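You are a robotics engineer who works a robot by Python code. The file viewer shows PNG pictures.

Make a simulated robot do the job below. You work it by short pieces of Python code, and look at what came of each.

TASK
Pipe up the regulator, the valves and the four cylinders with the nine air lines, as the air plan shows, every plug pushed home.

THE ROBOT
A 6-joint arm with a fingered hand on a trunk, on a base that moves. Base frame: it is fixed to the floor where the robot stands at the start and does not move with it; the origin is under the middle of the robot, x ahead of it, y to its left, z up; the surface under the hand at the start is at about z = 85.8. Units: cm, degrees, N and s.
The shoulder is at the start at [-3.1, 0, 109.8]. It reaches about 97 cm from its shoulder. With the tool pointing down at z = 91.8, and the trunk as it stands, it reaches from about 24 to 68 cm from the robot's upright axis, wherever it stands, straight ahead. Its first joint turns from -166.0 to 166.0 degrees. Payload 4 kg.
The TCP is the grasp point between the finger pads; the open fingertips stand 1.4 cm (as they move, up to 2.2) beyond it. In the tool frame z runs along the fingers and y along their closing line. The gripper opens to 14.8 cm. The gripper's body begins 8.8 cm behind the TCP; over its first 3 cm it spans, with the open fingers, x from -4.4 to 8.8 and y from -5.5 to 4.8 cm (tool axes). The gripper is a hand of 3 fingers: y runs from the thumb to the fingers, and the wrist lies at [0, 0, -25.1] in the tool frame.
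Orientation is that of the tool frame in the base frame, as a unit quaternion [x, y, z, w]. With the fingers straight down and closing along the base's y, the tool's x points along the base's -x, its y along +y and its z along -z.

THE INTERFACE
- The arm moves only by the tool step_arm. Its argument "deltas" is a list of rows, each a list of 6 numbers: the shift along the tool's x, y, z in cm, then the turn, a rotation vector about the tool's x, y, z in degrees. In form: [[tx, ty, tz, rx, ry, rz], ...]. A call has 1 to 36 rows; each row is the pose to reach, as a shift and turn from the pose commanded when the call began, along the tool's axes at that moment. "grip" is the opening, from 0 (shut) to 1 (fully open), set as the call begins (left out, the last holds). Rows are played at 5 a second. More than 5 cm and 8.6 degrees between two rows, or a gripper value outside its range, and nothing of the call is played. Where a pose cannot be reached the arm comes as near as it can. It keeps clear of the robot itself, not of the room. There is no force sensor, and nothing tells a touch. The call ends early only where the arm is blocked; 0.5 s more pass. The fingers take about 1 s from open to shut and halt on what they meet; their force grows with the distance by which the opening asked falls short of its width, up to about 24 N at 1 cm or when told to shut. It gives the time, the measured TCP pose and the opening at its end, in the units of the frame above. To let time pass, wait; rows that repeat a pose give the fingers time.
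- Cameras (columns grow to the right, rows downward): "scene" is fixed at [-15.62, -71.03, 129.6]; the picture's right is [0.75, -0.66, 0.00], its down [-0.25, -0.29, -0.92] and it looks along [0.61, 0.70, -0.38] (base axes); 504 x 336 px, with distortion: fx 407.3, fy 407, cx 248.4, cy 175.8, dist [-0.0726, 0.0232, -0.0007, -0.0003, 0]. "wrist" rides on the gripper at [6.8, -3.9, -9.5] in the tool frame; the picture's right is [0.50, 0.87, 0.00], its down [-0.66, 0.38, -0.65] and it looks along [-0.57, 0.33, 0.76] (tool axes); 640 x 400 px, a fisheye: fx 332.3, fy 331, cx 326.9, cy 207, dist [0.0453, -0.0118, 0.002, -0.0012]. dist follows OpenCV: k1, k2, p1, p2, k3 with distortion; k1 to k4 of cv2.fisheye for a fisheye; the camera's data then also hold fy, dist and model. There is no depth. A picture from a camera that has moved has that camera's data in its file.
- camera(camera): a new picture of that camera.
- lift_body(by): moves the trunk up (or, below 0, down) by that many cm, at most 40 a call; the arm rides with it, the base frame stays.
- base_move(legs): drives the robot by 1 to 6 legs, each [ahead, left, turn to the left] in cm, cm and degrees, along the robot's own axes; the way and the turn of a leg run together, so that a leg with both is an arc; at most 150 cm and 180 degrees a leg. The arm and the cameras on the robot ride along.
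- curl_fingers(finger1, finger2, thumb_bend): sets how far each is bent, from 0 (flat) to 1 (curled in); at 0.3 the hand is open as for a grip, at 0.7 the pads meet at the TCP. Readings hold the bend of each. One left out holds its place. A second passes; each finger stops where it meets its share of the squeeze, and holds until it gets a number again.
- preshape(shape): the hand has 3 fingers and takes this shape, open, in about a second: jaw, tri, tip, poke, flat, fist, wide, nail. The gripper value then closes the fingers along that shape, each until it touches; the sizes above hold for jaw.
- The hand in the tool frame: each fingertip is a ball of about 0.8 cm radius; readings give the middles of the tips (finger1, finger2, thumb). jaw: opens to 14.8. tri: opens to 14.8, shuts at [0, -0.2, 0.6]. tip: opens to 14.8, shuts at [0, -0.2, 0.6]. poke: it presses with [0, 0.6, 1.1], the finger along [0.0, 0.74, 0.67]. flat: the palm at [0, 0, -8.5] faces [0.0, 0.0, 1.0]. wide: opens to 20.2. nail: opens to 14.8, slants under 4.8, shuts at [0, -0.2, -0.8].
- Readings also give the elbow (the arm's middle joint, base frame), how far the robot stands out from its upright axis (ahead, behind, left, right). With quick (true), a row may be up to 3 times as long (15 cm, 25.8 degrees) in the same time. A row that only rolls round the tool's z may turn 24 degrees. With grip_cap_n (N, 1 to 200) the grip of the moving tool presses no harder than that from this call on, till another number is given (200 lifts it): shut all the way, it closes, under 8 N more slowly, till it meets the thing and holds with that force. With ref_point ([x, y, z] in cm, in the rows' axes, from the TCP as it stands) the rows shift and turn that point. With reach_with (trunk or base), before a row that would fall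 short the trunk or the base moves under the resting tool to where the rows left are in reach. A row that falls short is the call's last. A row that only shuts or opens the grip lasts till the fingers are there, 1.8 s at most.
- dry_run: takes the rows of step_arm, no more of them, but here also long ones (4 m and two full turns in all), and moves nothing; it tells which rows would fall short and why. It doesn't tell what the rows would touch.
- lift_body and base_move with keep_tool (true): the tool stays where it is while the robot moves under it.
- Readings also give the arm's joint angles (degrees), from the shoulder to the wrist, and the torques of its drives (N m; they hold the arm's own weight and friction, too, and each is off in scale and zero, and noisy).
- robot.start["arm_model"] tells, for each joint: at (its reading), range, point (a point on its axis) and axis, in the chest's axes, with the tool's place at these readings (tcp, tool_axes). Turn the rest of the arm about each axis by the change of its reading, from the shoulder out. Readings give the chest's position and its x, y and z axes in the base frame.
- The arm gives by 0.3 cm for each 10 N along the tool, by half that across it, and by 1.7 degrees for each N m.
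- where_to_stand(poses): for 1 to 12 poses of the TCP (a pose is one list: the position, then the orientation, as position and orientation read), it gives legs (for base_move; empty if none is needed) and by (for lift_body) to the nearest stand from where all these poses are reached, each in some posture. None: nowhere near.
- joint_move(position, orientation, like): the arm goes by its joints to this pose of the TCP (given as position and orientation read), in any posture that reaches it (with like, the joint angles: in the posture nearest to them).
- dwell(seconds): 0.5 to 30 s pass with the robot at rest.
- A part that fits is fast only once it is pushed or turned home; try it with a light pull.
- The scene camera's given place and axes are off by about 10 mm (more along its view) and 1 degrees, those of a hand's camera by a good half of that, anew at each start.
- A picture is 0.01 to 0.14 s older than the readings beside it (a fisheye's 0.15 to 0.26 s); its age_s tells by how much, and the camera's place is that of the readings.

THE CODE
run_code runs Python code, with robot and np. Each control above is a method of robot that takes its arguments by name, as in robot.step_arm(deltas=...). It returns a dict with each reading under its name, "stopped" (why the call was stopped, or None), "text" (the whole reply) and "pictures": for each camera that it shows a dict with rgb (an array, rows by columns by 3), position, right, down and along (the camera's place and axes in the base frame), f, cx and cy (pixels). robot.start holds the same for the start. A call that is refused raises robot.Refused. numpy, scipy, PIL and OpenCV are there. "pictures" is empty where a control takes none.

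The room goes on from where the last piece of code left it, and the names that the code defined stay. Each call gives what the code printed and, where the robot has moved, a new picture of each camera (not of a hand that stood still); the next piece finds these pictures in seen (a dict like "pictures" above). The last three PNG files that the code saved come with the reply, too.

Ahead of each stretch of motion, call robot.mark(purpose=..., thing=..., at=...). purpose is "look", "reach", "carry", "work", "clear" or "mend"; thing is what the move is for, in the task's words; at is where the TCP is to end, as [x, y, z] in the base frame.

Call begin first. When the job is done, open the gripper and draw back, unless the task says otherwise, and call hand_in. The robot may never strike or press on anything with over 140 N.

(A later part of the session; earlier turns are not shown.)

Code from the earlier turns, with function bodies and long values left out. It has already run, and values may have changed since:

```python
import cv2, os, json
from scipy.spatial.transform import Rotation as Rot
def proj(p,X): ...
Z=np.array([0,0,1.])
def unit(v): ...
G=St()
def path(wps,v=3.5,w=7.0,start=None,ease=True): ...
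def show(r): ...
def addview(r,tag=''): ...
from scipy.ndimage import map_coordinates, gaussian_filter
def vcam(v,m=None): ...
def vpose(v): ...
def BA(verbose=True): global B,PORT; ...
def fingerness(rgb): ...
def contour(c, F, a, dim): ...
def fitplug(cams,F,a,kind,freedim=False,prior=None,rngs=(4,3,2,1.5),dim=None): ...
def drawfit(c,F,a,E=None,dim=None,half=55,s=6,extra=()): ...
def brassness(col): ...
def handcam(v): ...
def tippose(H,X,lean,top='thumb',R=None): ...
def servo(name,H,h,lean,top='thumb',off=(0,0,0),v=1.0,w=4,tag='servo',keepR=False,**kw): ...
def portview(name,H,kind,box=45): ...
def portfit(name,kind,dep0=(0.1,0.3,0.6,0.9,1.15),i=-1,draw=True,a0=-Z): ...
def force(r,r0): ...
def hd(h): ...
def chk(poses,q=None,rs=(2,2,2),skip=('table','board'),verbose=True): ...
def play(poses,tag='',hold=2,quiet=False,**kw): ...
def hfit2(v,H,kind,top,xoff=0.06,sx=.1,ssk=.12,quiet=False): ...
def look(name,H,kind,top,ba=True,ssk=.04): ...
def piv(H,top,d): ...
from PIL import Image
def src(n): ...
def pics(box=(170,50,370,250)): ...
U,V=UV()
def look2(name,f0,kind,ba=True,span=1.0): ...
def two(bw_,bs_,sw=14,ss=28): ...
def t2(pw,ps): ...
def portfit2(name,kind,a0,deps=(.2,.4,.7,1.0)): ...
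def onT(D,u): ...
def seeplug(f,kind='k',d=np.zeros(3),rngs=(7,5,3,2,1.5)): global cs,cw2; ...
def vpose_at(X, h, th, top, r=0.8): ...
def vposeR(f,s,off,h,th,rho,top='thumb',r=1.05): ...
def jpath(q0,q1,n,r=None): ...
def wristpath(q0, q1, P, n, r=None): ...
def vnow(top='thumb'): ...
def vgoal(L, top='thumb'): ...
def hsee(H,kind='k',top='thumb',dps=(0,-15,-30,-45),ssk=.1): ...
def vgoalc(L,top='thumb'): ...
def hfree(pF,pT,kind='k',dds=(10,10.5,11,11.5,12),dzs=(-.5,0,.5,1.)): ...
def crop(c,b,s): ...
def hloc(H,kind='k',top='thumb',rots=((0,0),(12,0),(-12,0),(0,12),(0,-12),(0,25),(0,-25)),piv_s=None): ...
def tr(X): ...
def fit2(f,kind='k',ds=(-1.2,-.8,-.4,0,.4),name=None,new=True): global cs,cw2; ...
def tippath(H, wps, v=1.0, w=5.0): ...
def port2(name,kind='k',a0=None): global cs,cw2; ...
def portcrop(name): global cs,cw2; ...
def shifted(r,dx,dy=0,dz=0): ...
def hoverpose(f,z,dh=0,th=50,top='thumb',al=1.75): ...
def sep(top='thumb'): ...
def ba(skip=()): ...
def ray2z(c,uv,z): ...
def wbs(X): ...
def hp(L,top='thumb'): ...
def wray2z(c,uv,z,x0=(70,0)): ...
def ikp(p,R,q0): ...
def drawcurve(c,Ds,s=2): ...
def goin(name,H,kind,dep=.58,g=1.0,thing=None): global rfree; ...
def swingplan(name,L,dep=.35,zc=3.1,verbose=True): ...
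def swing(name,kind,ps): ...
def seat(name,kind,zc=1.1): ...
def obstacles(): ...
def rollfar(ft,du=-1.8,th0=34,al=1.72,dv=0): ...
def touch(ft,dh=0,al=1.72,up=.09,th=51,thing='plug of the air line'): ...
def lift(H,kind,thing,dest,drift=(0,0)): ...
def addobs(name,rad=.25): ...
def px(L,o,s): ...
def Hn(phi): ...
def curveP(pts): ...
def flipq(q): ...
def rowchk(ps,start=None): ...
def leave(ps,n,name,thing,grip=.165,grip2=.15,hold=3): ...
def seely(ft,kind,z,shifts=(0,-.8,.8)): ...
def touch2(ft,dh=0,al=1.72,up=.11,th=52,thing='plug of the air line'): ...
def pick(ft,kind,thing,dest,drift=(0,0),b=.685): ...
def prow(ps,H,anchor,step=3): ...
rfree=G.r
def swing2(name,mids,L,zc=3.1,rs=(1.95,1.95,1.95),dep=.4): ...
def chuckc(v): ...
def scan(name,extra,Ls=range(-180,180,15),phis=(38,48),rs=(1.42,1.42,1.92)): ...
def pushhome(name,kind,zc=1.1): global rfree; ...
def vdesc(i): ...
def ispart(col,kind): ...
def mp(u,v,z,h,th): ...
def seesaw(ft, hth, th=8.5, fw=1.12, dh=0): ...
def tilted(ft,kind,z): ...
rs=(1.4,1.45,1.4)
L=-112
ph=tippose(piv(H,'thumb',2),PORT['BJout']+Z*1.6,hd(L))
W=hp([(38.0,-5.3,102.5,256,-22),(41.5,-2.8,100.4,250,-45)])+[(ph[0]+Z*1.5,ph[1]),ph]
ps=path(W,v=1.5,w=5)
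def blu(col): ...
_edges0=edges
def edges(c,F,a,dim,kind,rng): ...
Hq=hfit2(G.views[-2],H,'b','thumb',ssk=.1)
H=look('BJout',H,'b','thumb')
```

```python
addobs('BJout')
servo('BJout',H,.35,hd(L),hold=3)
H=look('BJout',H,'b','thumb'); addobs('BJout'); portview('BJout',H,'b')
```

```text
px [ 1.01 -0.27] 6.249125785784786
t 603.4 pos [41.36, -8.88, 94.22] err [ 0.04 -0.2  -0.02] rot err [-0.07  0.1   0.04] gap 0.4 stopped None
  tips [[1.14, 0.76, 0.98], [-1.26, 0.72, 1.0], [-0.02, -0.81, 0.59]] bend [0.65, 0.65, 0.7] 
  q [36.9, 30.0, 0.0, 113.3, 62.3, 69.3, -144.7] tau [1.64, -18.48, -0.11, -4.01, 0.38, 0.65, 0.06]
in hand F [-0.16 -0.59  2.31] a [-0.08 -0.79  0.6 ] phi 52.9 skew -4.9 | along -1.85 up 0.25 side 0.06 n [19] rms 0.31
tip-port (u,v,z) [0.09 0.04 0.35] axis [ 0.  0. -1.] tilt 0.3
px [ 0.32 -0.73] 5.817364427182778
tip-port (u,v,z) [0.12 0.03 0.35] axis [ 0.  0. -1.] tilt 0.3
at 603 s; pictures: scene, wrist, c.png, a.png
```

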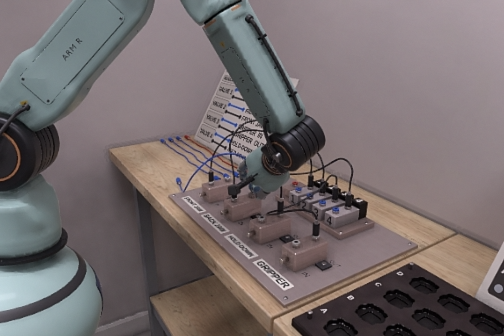

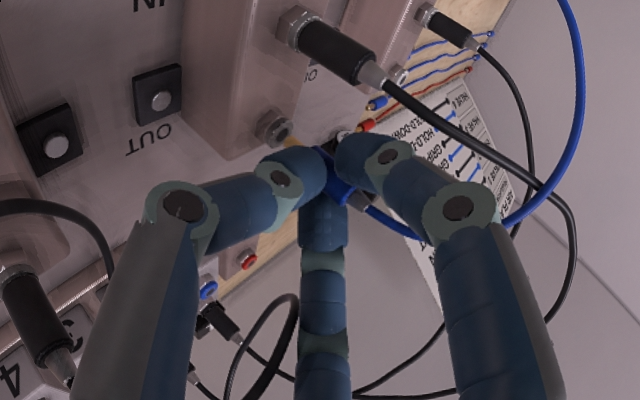

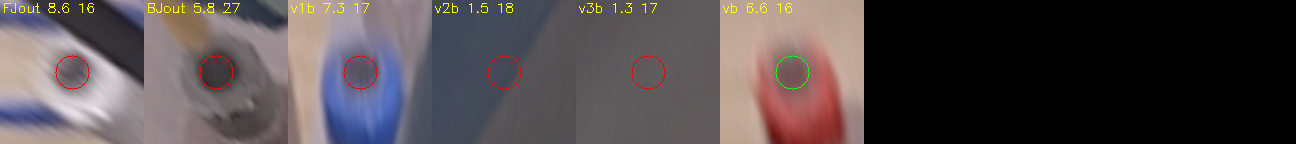

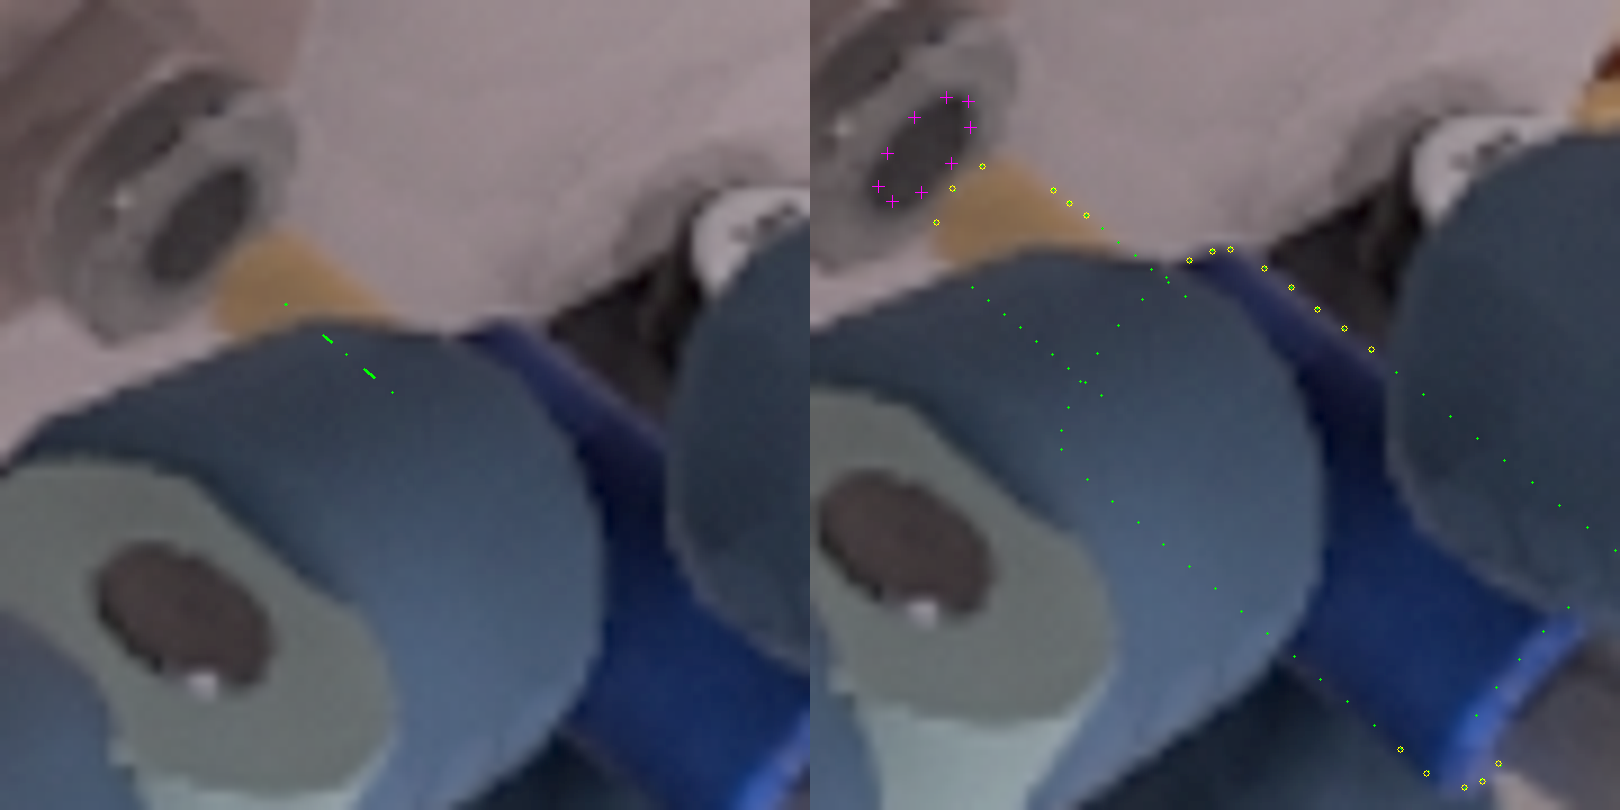

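```python
fp=goin('BJout',H,'b',g=.7)
```

```text
t 605.1 pos [41.12, -8.77, 93.42] err [-0.11 -0.08  0.11] rot err [-0.05 -0.06  0.07] gap 0.43 stopped None
  tips [[1.14, 0.76, 0.98], [-1.25, 0.84, 0.97], [-0.02, -0.81, 0.59]] bend [0.65, 0.64, 0.7] 
  q [36.9, 31.0, 0.0, 113.5, 62.7, 68.8, -146.0] tau [1.59, -17.41, -0.23, -3.62, 0.11, 0.2, 0.07]
[0.16 0.04 2.58] 2.39
gap 0.89 axis [ 0.07  0.01 -1.  ] tilt 4.2 at port [0. 0.] [15] rms 0.24 sd [0.04 0.03 0.02 0.03 0.05] | tool F [-0.17 -0.45  2.14] [-0.15 -0.77  0.62]
at 605 s; pictures: scene, wrist, a.png, b.png
```

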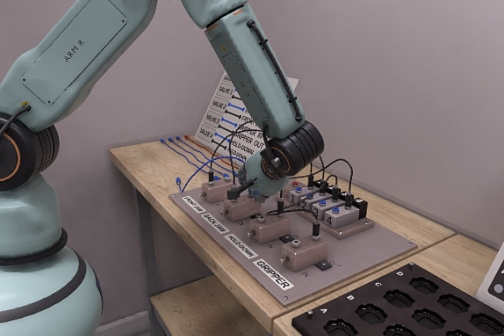

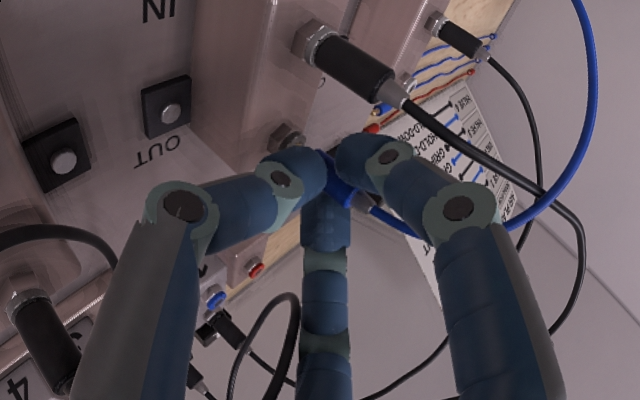

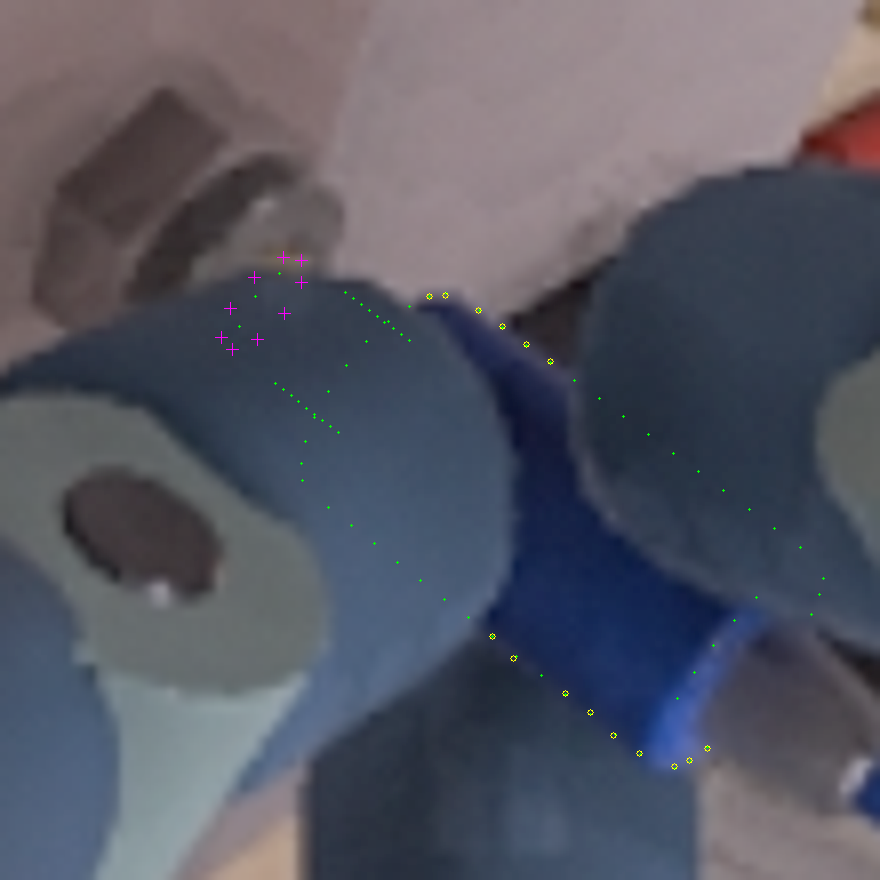

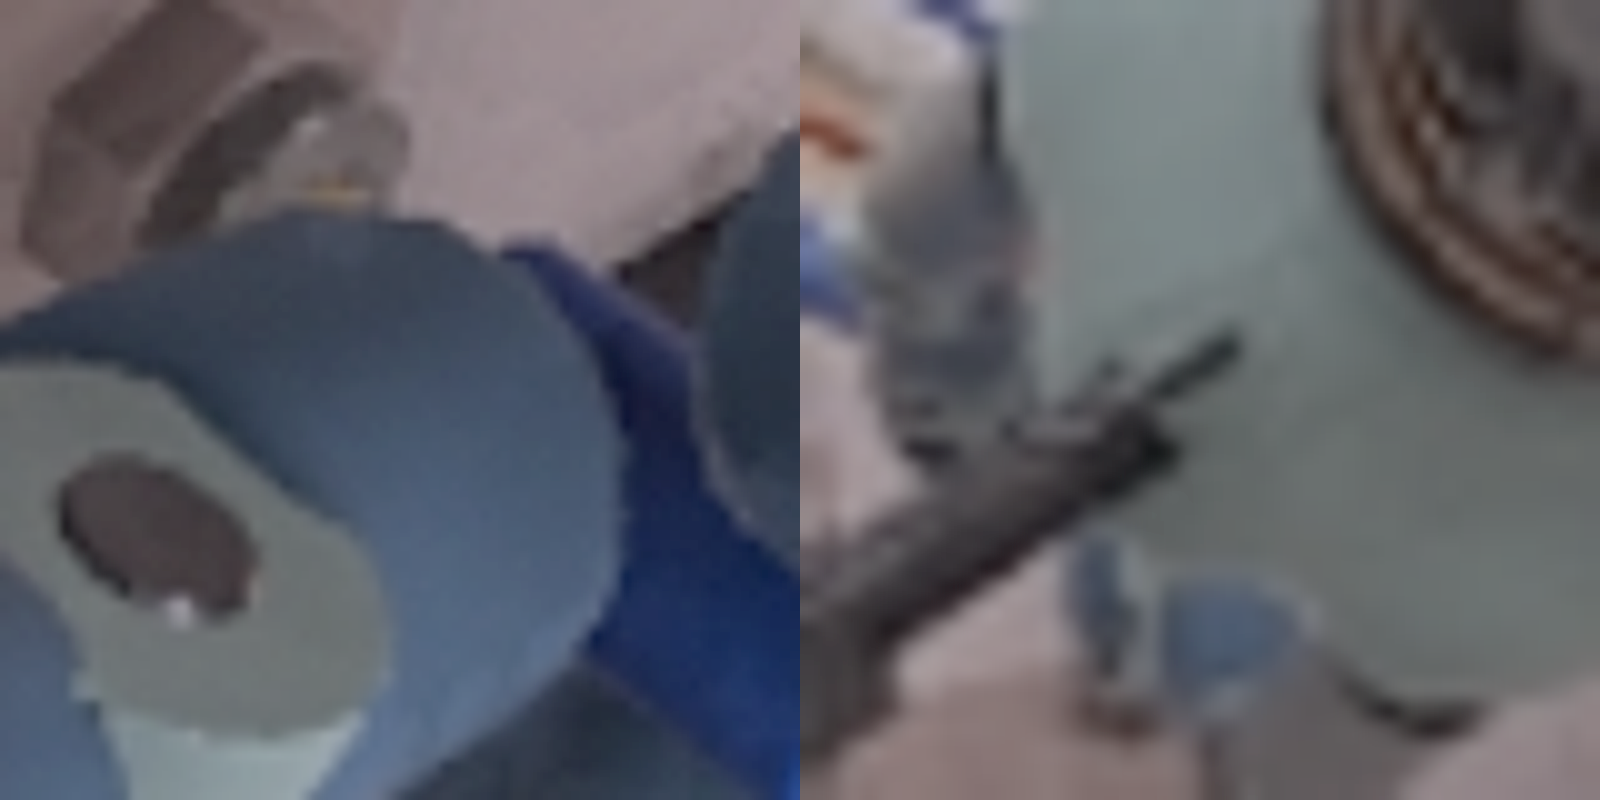

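```python
play([(G.p-Z*.13,G.R),(G.p-Z*.26,G.R)],tag='press',hold=2,quiet=True); print(force(G.r,rfree),sep())
r=robot.curl_fingers(thumb_bend=.645); G.r=r; show(r); addview(r,'thumb')
fp=portfit('BJout','b',dep0=(.2,.35,.5)); portcrop('BJout'); print(force(G.r,rfree))
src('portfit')
```

```text
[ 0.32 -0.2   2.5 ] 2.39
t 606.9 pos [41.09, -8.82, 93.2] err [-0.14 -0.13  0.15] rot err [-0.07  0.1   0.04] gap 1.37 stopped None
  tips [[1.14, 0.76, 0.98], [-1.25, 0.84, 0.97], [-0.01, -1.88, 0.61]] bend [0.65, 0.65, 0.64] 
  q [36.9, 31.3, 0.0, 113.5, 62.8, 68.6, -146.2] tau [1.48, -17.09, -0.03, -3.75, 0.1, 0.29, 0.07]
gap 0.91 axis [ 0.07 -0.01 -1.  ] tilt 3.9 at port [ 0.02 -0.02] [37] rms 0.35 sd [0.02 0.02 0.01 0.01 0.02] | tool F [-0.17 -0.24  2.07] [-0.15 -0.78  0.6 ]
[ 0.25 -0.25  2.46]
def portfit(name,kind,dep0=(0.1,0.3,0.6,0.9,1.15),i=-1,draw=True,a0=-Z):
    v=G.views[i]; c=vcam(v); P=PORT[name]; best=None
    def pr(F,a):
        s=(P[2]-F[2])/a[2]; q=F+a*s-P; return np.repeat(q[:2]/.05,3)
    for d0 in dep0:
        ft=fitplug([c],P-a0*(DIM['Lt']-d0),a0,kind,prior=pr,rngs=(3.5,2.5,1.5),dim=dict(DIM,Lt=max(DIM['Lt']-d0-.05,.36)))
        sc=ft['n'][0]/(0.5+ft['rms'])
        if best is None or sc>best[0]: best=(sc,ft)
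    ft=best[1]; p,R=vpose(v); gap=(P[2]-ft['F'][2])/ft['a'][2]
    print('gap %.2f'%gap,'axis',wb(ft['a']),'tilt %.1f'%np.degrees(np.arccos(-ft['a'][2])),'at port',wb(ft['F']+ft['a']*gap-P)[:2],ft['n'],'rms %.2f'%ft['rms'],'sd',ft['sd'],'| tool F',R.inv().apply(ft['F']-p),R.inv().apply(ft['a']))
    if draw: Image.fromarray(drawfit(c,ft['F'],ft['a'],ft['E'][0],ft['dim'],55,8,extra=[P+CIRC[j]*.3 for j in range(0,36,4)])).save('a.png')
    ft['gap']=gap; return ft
at 607 s; pictures: scene, wrist, a.png, b.png
```

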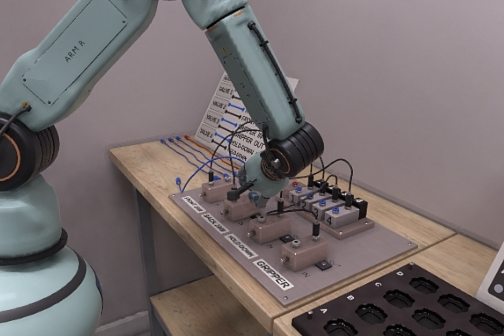

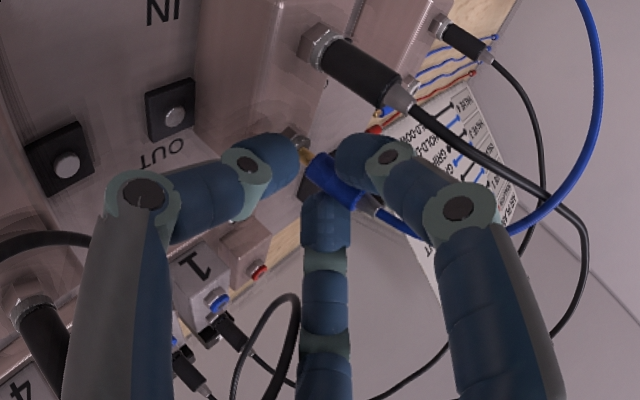

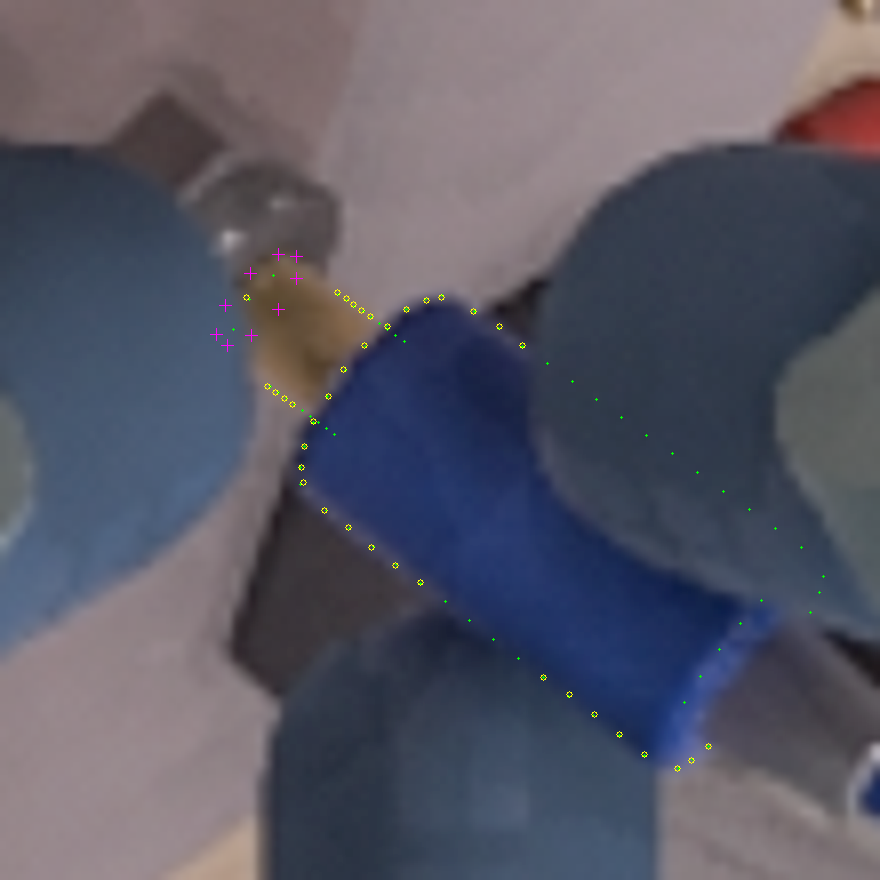

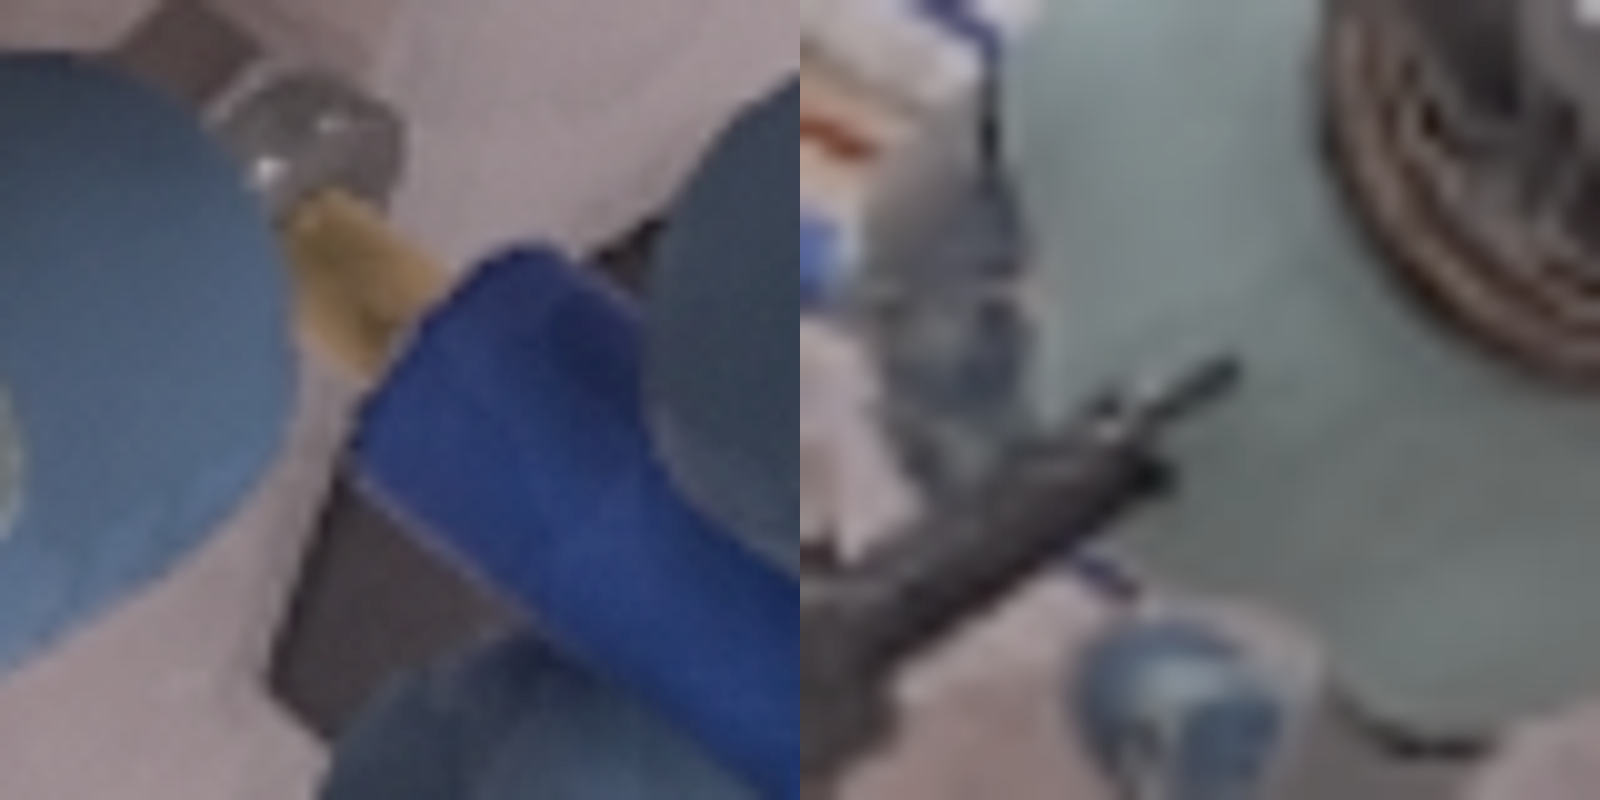

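```python
ps=swingplan('BJout',-120,dep=.3)
```

```text
plug [0.25, 0.26, 0.22, 0.22, 0.23, 0.27, 0.31, 0.37, 0.43, 0.49, 0.52] (0.68, 'th.2', 'BJ') [(-1.3, 'th.0', 'K3', 3), (-1.1, 'f2.0', 'K4', 3)]
rows 11 end q [ 10.  17.   0. 112.   2.  42. -62.] min margin [128.  88.  99.  30. 102.  49.  28.] min q6 40 max step 12 err 0.00 clear ((0.71, 'f1.1', 'P_BJin'), 0)
at 607 s; pictures: none, as the robot has not moved
```

```python
fp=swing('BJout','b',ps)
```

```text
t 610.2 pos [41.95, -7.61, 94.0] err [-0.02 -0.23  0.1 ] rot err [-0.05  0.02  0.04] gap 2.45 stopped None
  tips [[1.79, 1.02, 0.57], [-1.82, 0.99, 0.55], [0.03, -2.11, 0.66]] bend [0.63, 0.63, 0.63] 
  q [9.9, 16.8, 0.0, 112.0, 2.3, 42.6, -61.8] tau [0.16, -15.87, -0.25, -5.76, 0.02, 0.03, -0.01]
gap 0.71 axis [-0.29 -0.36 -0.89] tilt 27.7 at port [-0.    0.01] [26] rms 0.35 sd [0.02 0.01 0.04 0.01 0.02] | tool F [0.03 0.33 2.5 ] [ 0.07 -0.46  0.89]
TCP-port [ 0.07 -0.03  3.13]
at 611 s; pictures: scene, wrist, a.png, b.png
```

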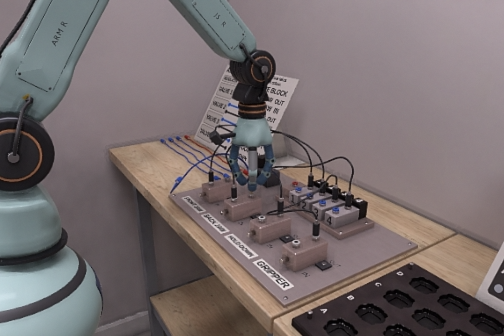

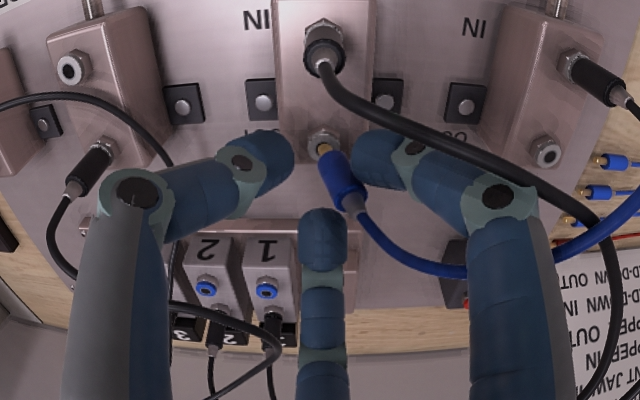

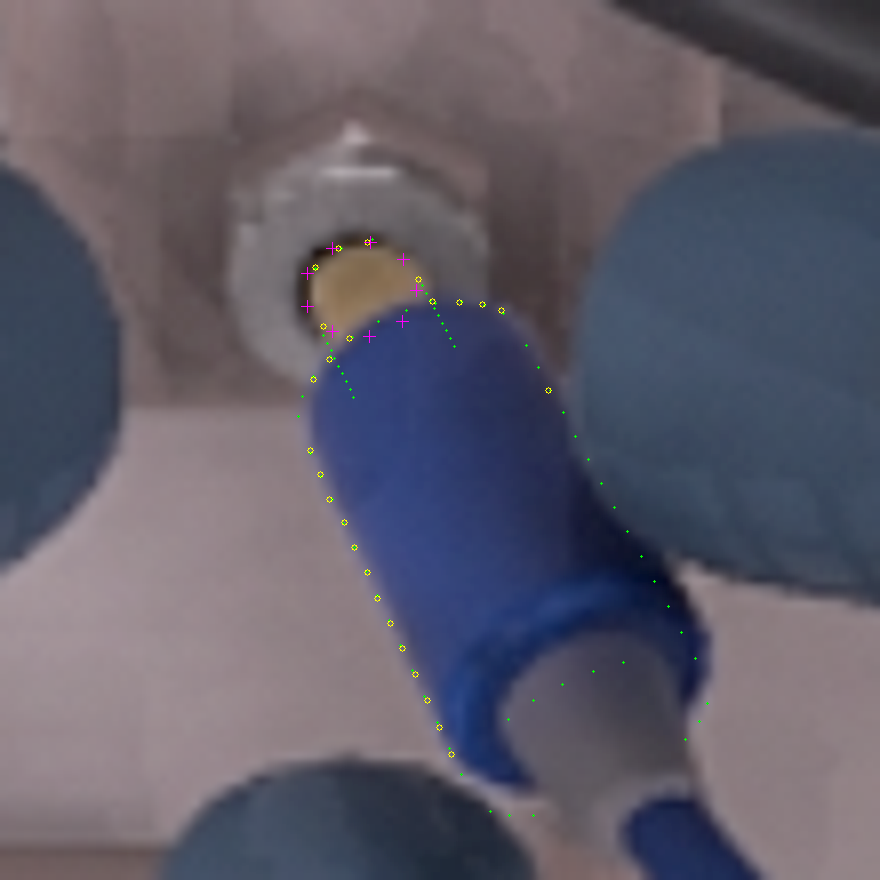

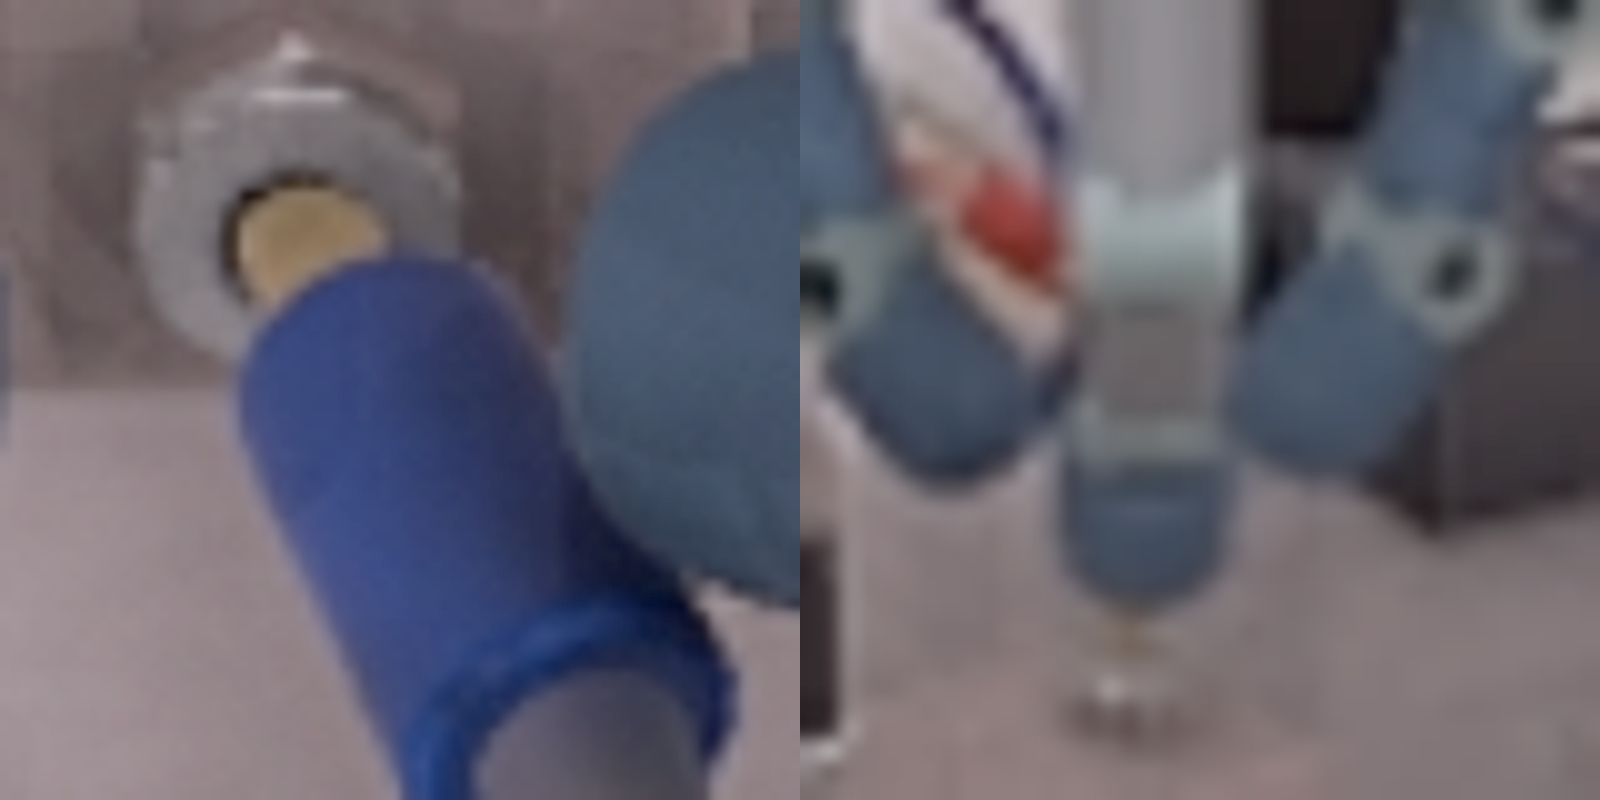

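```python
vw=G.views[-1]; c=vcam(vw); p,R=vpose(vw); P=PORT['BJout']
im=crop(c,(290,120,390,230),10); 
for t,colr in ((0,(0,255,0)),(10,(255,255,0)),(20,(255,0,0))):
    a=R.apply([0,-np.sin(np.radians(t)),np.cos(np.radians(t))]); C=P-a*3.2; e1=unit(np.cross(a,U)); e2=np.cross(a,e1)
    for q in (proj(c,np.array([C+.62*(e1*np.cos(x)+e2*np.sin(x)) for x in np.linspace(0,6.28,30)]))+.5-[290,120])*10: cv2.circle(im,(int(q[0]),int(q[1])),2,colr,-1)
Image.fromarray(np.hstack([im,crop(G.views[235]['w'],(290,120,390,230),10)])).save('a.png')
```

```text
at 611 s; pictures: a.png
```

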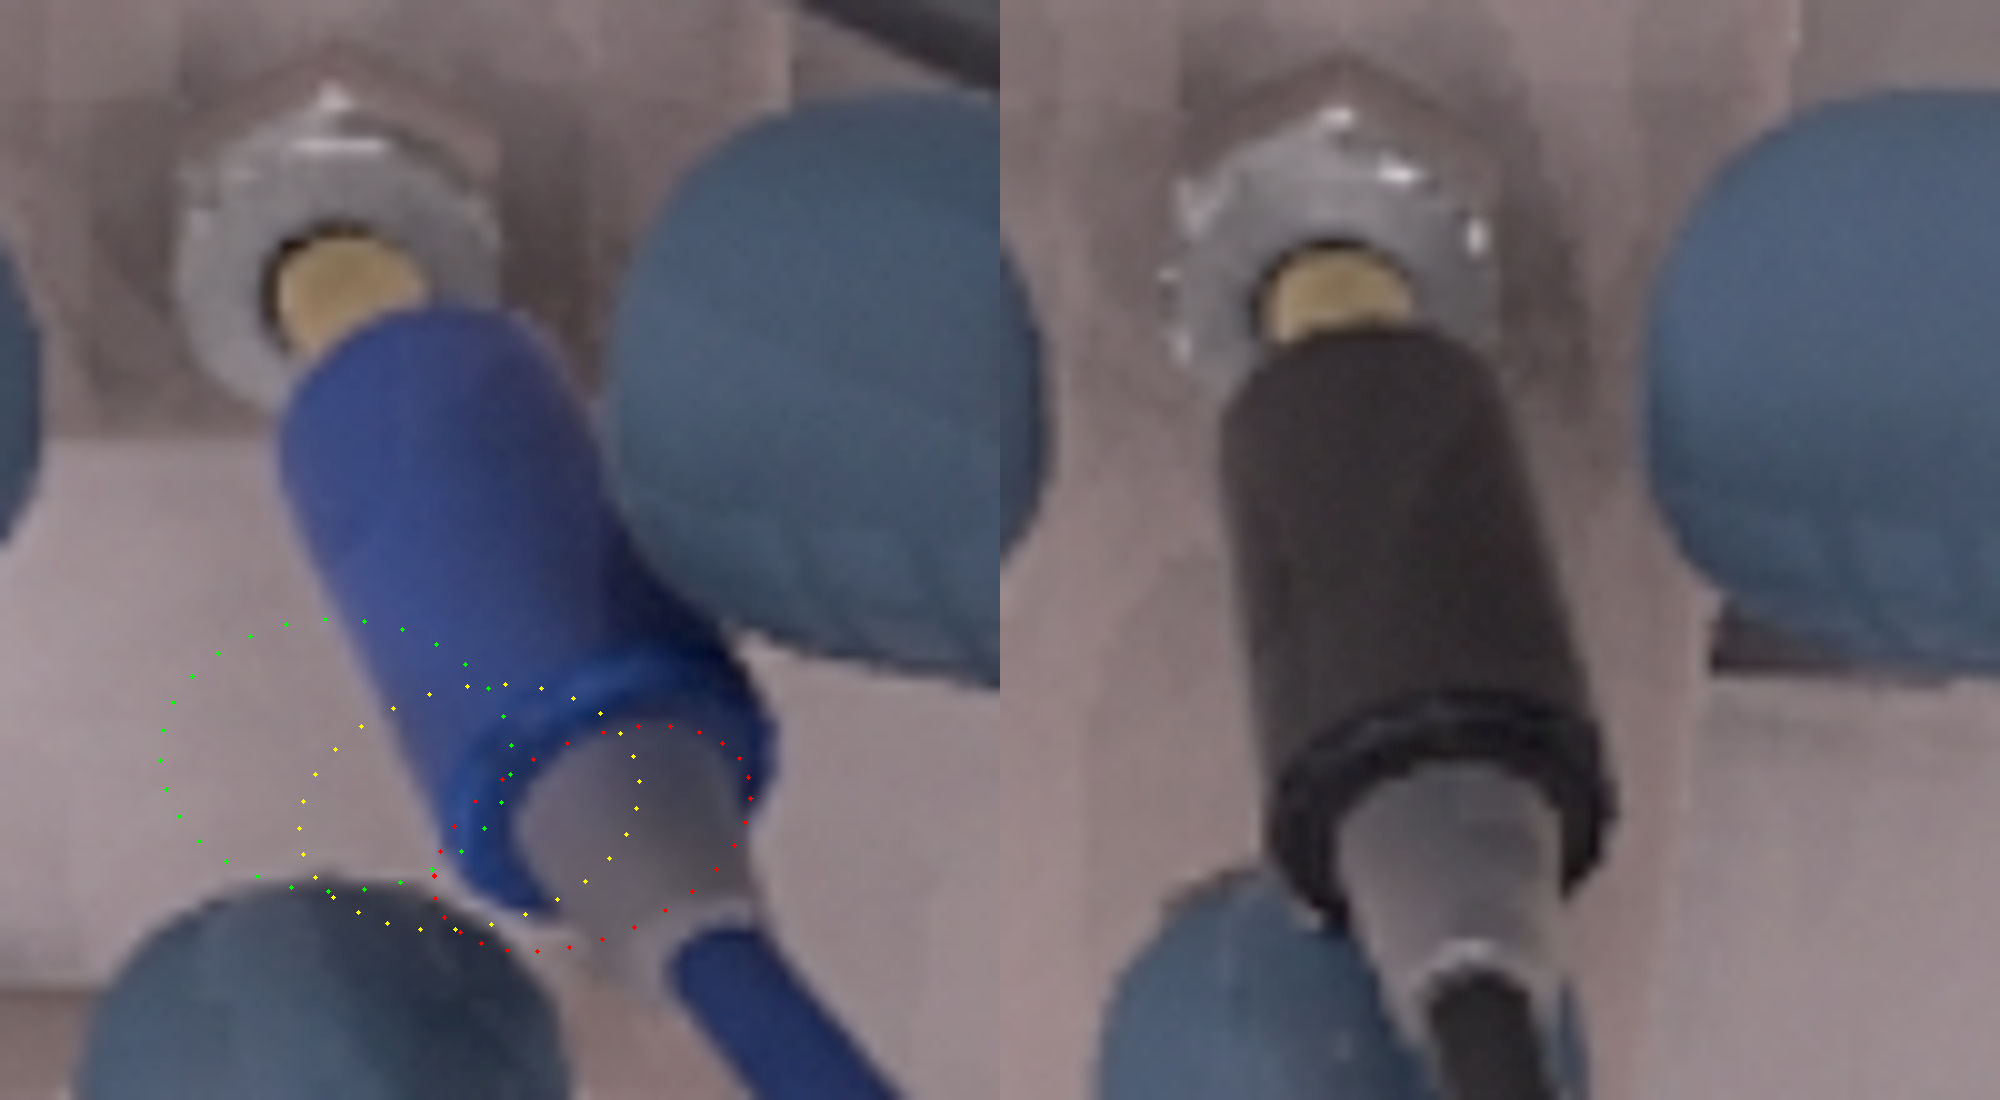

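```python
def erect(name,dx,dy):
    p,R=vpose(G.views[-1]); pc=G.p.copy(); d=PORT[name]-p; d[2]=0
    pa=pc+d+R.apply([dx,dy,0])-Z*.12; pb=pc+d-R.apply([-.06,.2,0])-Z*.1
    robot.mark(purpose='work',thing='stand the plug upright in '+name,at=pb.tolist())
    play(path([(pa,G.R)],v=.4,ease=False),tag='shift',hold=0,quiet=True)
    play([(pa,G.R)]*3+path([(pb,G.R)],v=.3,ease=False,start=(pa,G.R)),tag='erect',hold=2,grip=.09); portcrop(name)
erect('BJout',.25,.75)
```

```text
t 614.2 pos [41.64, -7.53, 93.92] err [-0.09 -0.08  0.12] rot err [-0.05  0.02  0.04] gap 1.34 stopped None
  tips [[1.32, 0.77, 0.51], [-1.15, 0.65, 0.61], [-0.05, -1.58, 0.63]] bend [0.66, 0.67, 0.66] 
  q [10.0, 16.6, 0.0, 112.6, 2.4, 42.2, -62.1] tau [0.49, -15.74, 0.03, -5.33, -0.21, 0.01, 0.04]
at 615 s; pictures: scene, wrist, b.png
```

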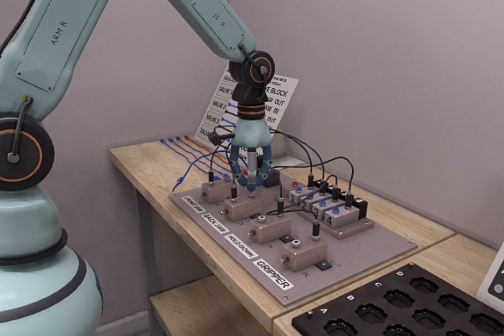

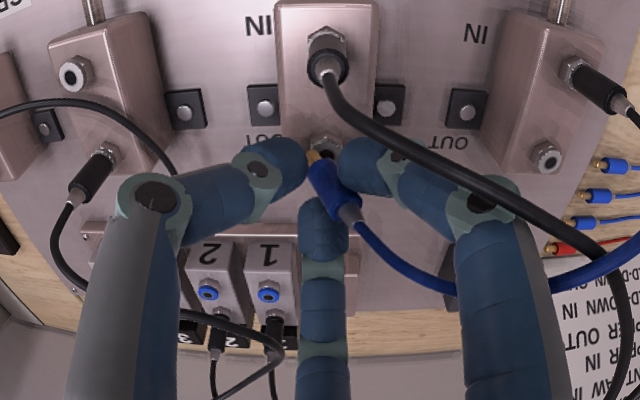

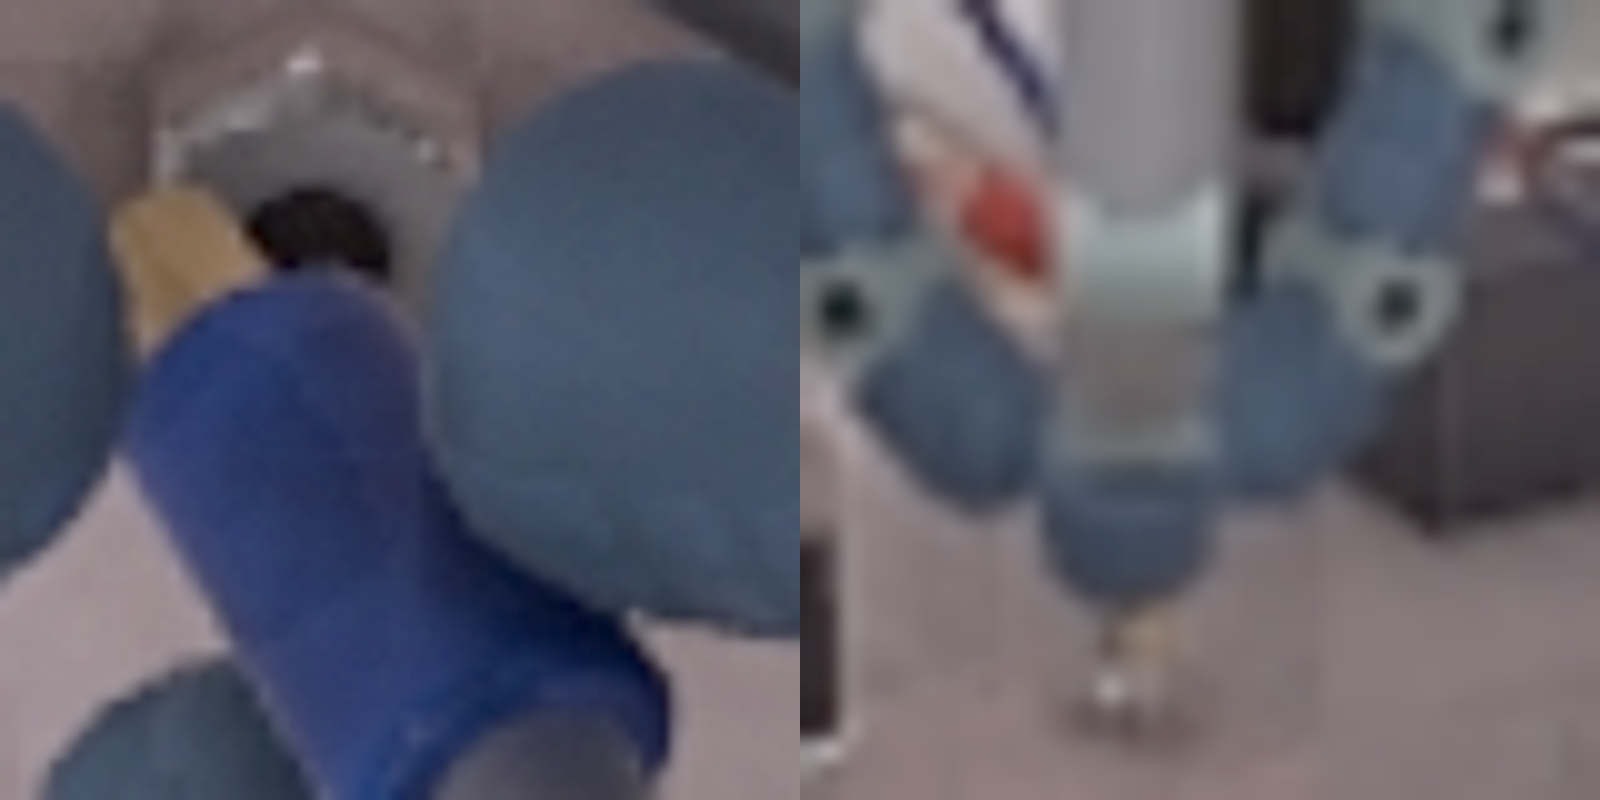

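```python
Hq=dict(H,a=np.array([0,-np.sin(.45),np.cos(.45)]),al=1.5); H=hsee(Hq,'b','thumb',dps=(0,-8,8),ssk=.2); portview('BJout',H,'b')
```

```text
in hand F [-0.15  0.05  1.77] a [-0.15 -0.34  0.93] phi 20.4 skew -8.5 | along -1.39 up -0.20 side -0.03 n [37] rms 0.49
in hand F [-0.15  0.04  1.77] a [-0.15 -0.35  0.93] phi 20.6 skew -8.4 | along -1.39 up -0.20 side -0.04 n [38] rms 0.51
in hand F [-0.15  0.04  1.77] a [-0.15 -0.35  0.93] phi 20.5 skew -8.4 | along -1.39 up -0.20 side -0.03 n [38] rms 0.50
BEST phi 20.5 skew -8.4 | along -1.39 up -0.20 side -0.03 n [38] rms 0.50 world F [42.57 -0.48 92.07] [-0.05 -0.37 -0.93] r [1.53 1.32 1.58]
tip-port (u,v,z) [-0.1  -0.58  0.16] axis [-0.05 -0.37 -0.93] tilt 22.2
at 615 s; pictures: a.png
```

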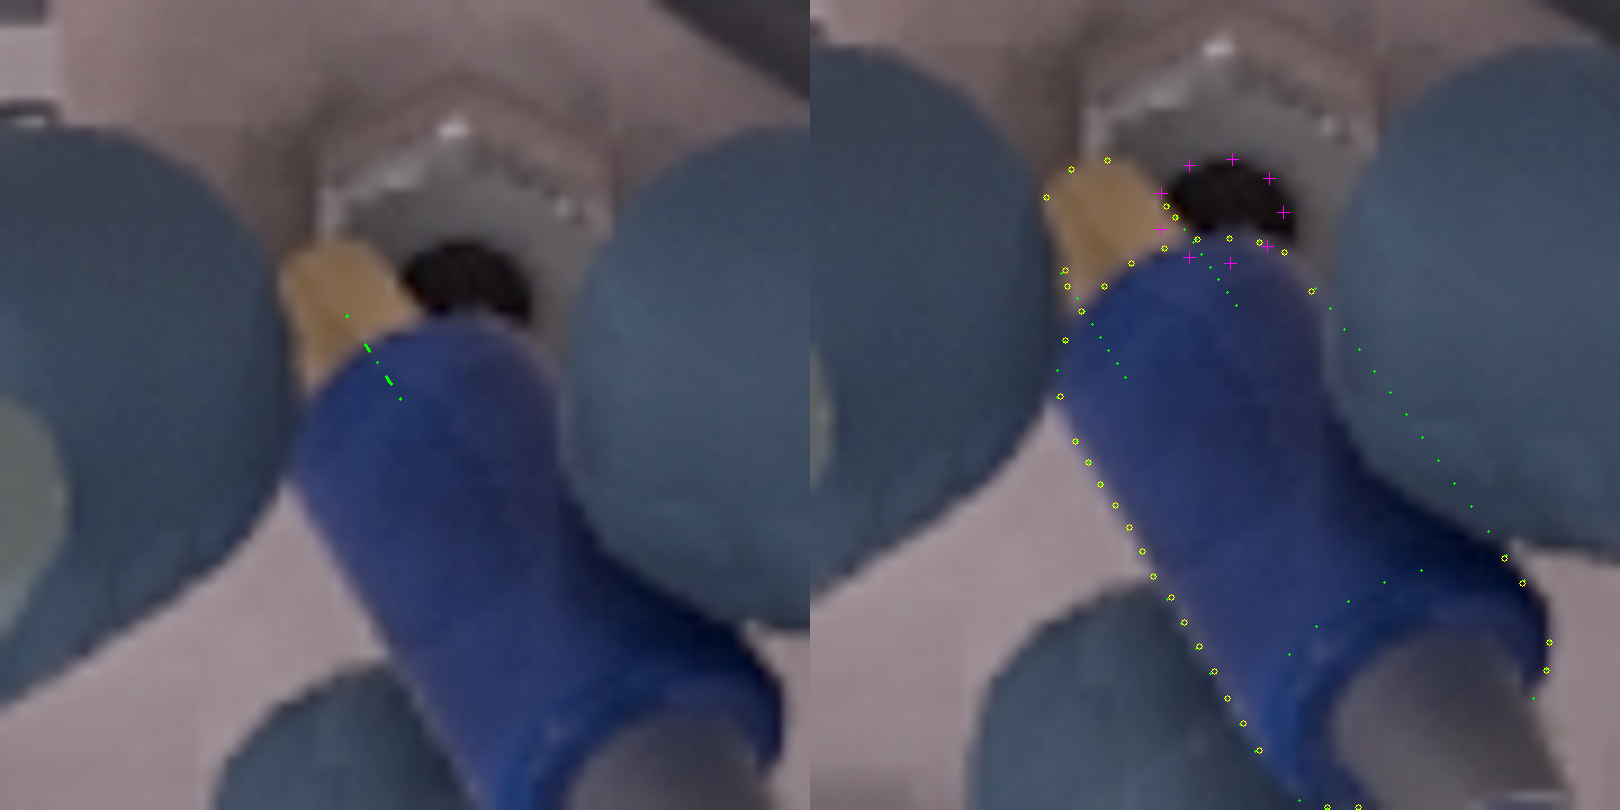

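```python
robot.mark(purpose='mend',thing='plug of the first blue air line',at=(G.p+Z*.5).tolist())
play([(G.p+Z*.1,G.R),(G.p+Z*.3,G.R),(G.p+Z*.5,G.R)],tag='chuck',hold=3,grip=0)
def cfit(H,kind,dps=(0,-8,8,-16),al=None):
    v=G.views[-1]; t=np.array(v['tips']); A=2*(t[1:,:2]-t[0,:2]); b=(t[1:,:2]**2).sum(1)-(t[0,:2]**2).sum(); C=np.r_[np.linalg.solve(A,b),t[:,2].mean()]; ch=handcam(v); best=None
    al=al or H.get('al',1.5)
    for dp in dps:
        for dk in (0,8):
            a=Rot.from_euler('xy',[dp,dk*(-1 if H['a'][0]>0 else 1)],degrees=True).apply(H['a'])
            for ds in (0,.25,-.25):
                f=fitplug([ch],C+a*(al+ds),a,kind,prior=lambda F,a:np.repeat(np.r_[((F+a*(C[2]-F[2])/a[2])-C)[:2]/.12],4),rngs=(4,3,2,1.5)); sc=f['n'][0]**1.3/(.5+f['rms'])
                if best is None or sc>best[0]: best=(sc,f)
    f=best[1]; f['al']=float((f['F']-C)@f['a']); X=f['F']+f['a']*(C[2]-f['F'][2])/f['a'][2]
    print('chuck centre',np.round(C,2),'axis there',np.round(X[:2],2),'F',np.round(f['F'],2),'phi %.1f skew %.1f along %.2f'%(np.degrees(np.arctan2(-f['a'][1],f['a'][2])),np.degrees(np.arcsin(f['a'][0])),f['al']),f['n'],'%.2f'%f['rms'],'sd',np.round(f['sd'],2))
    Image.fromarray(drawfit(ch,f['F'],f['a'],f['E'][0],None,60,8)).save('c.png'); return f
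H=cfit(H,'b'); portview('BJout',H,'b')
```

```text
t 616.6 pos [41.74, -7.37, 94.24] err [ 0.01  0.08 -0.06] rot err [-0.05  0.02  0.04] gap 0.01 stopped None
  tips [[0.78, 0.3, 0.76], [-0.86, 0.39, 0.68], [-0.05, -0.52, 0.63]] bend [0.69, 0.69, 0.7] 
  q [9.9, 16.1, 0.0, 112.4, 2.3, 42.8, -61.8] tau [0.55, -16.15, -0.22, -5.64, -0.06, -0.03, 0.01]
chuck centre [-0.04  0.3   0.69] axis there [-0.04  0.3 ] F [-0.2   0.23  1.84] phi 3.6 skew -8.0 along 1.16 [1] 0.00 sd [0.52 0.39 0.75 0.3  0.41]
tip-port (u,v,z) [ 0.18 -0.07  0.44] axis [ 0.09 -0.12 -0.99] tilt 8.8
at 617 s; pictures: scene, wrist, c.png, a.png
```

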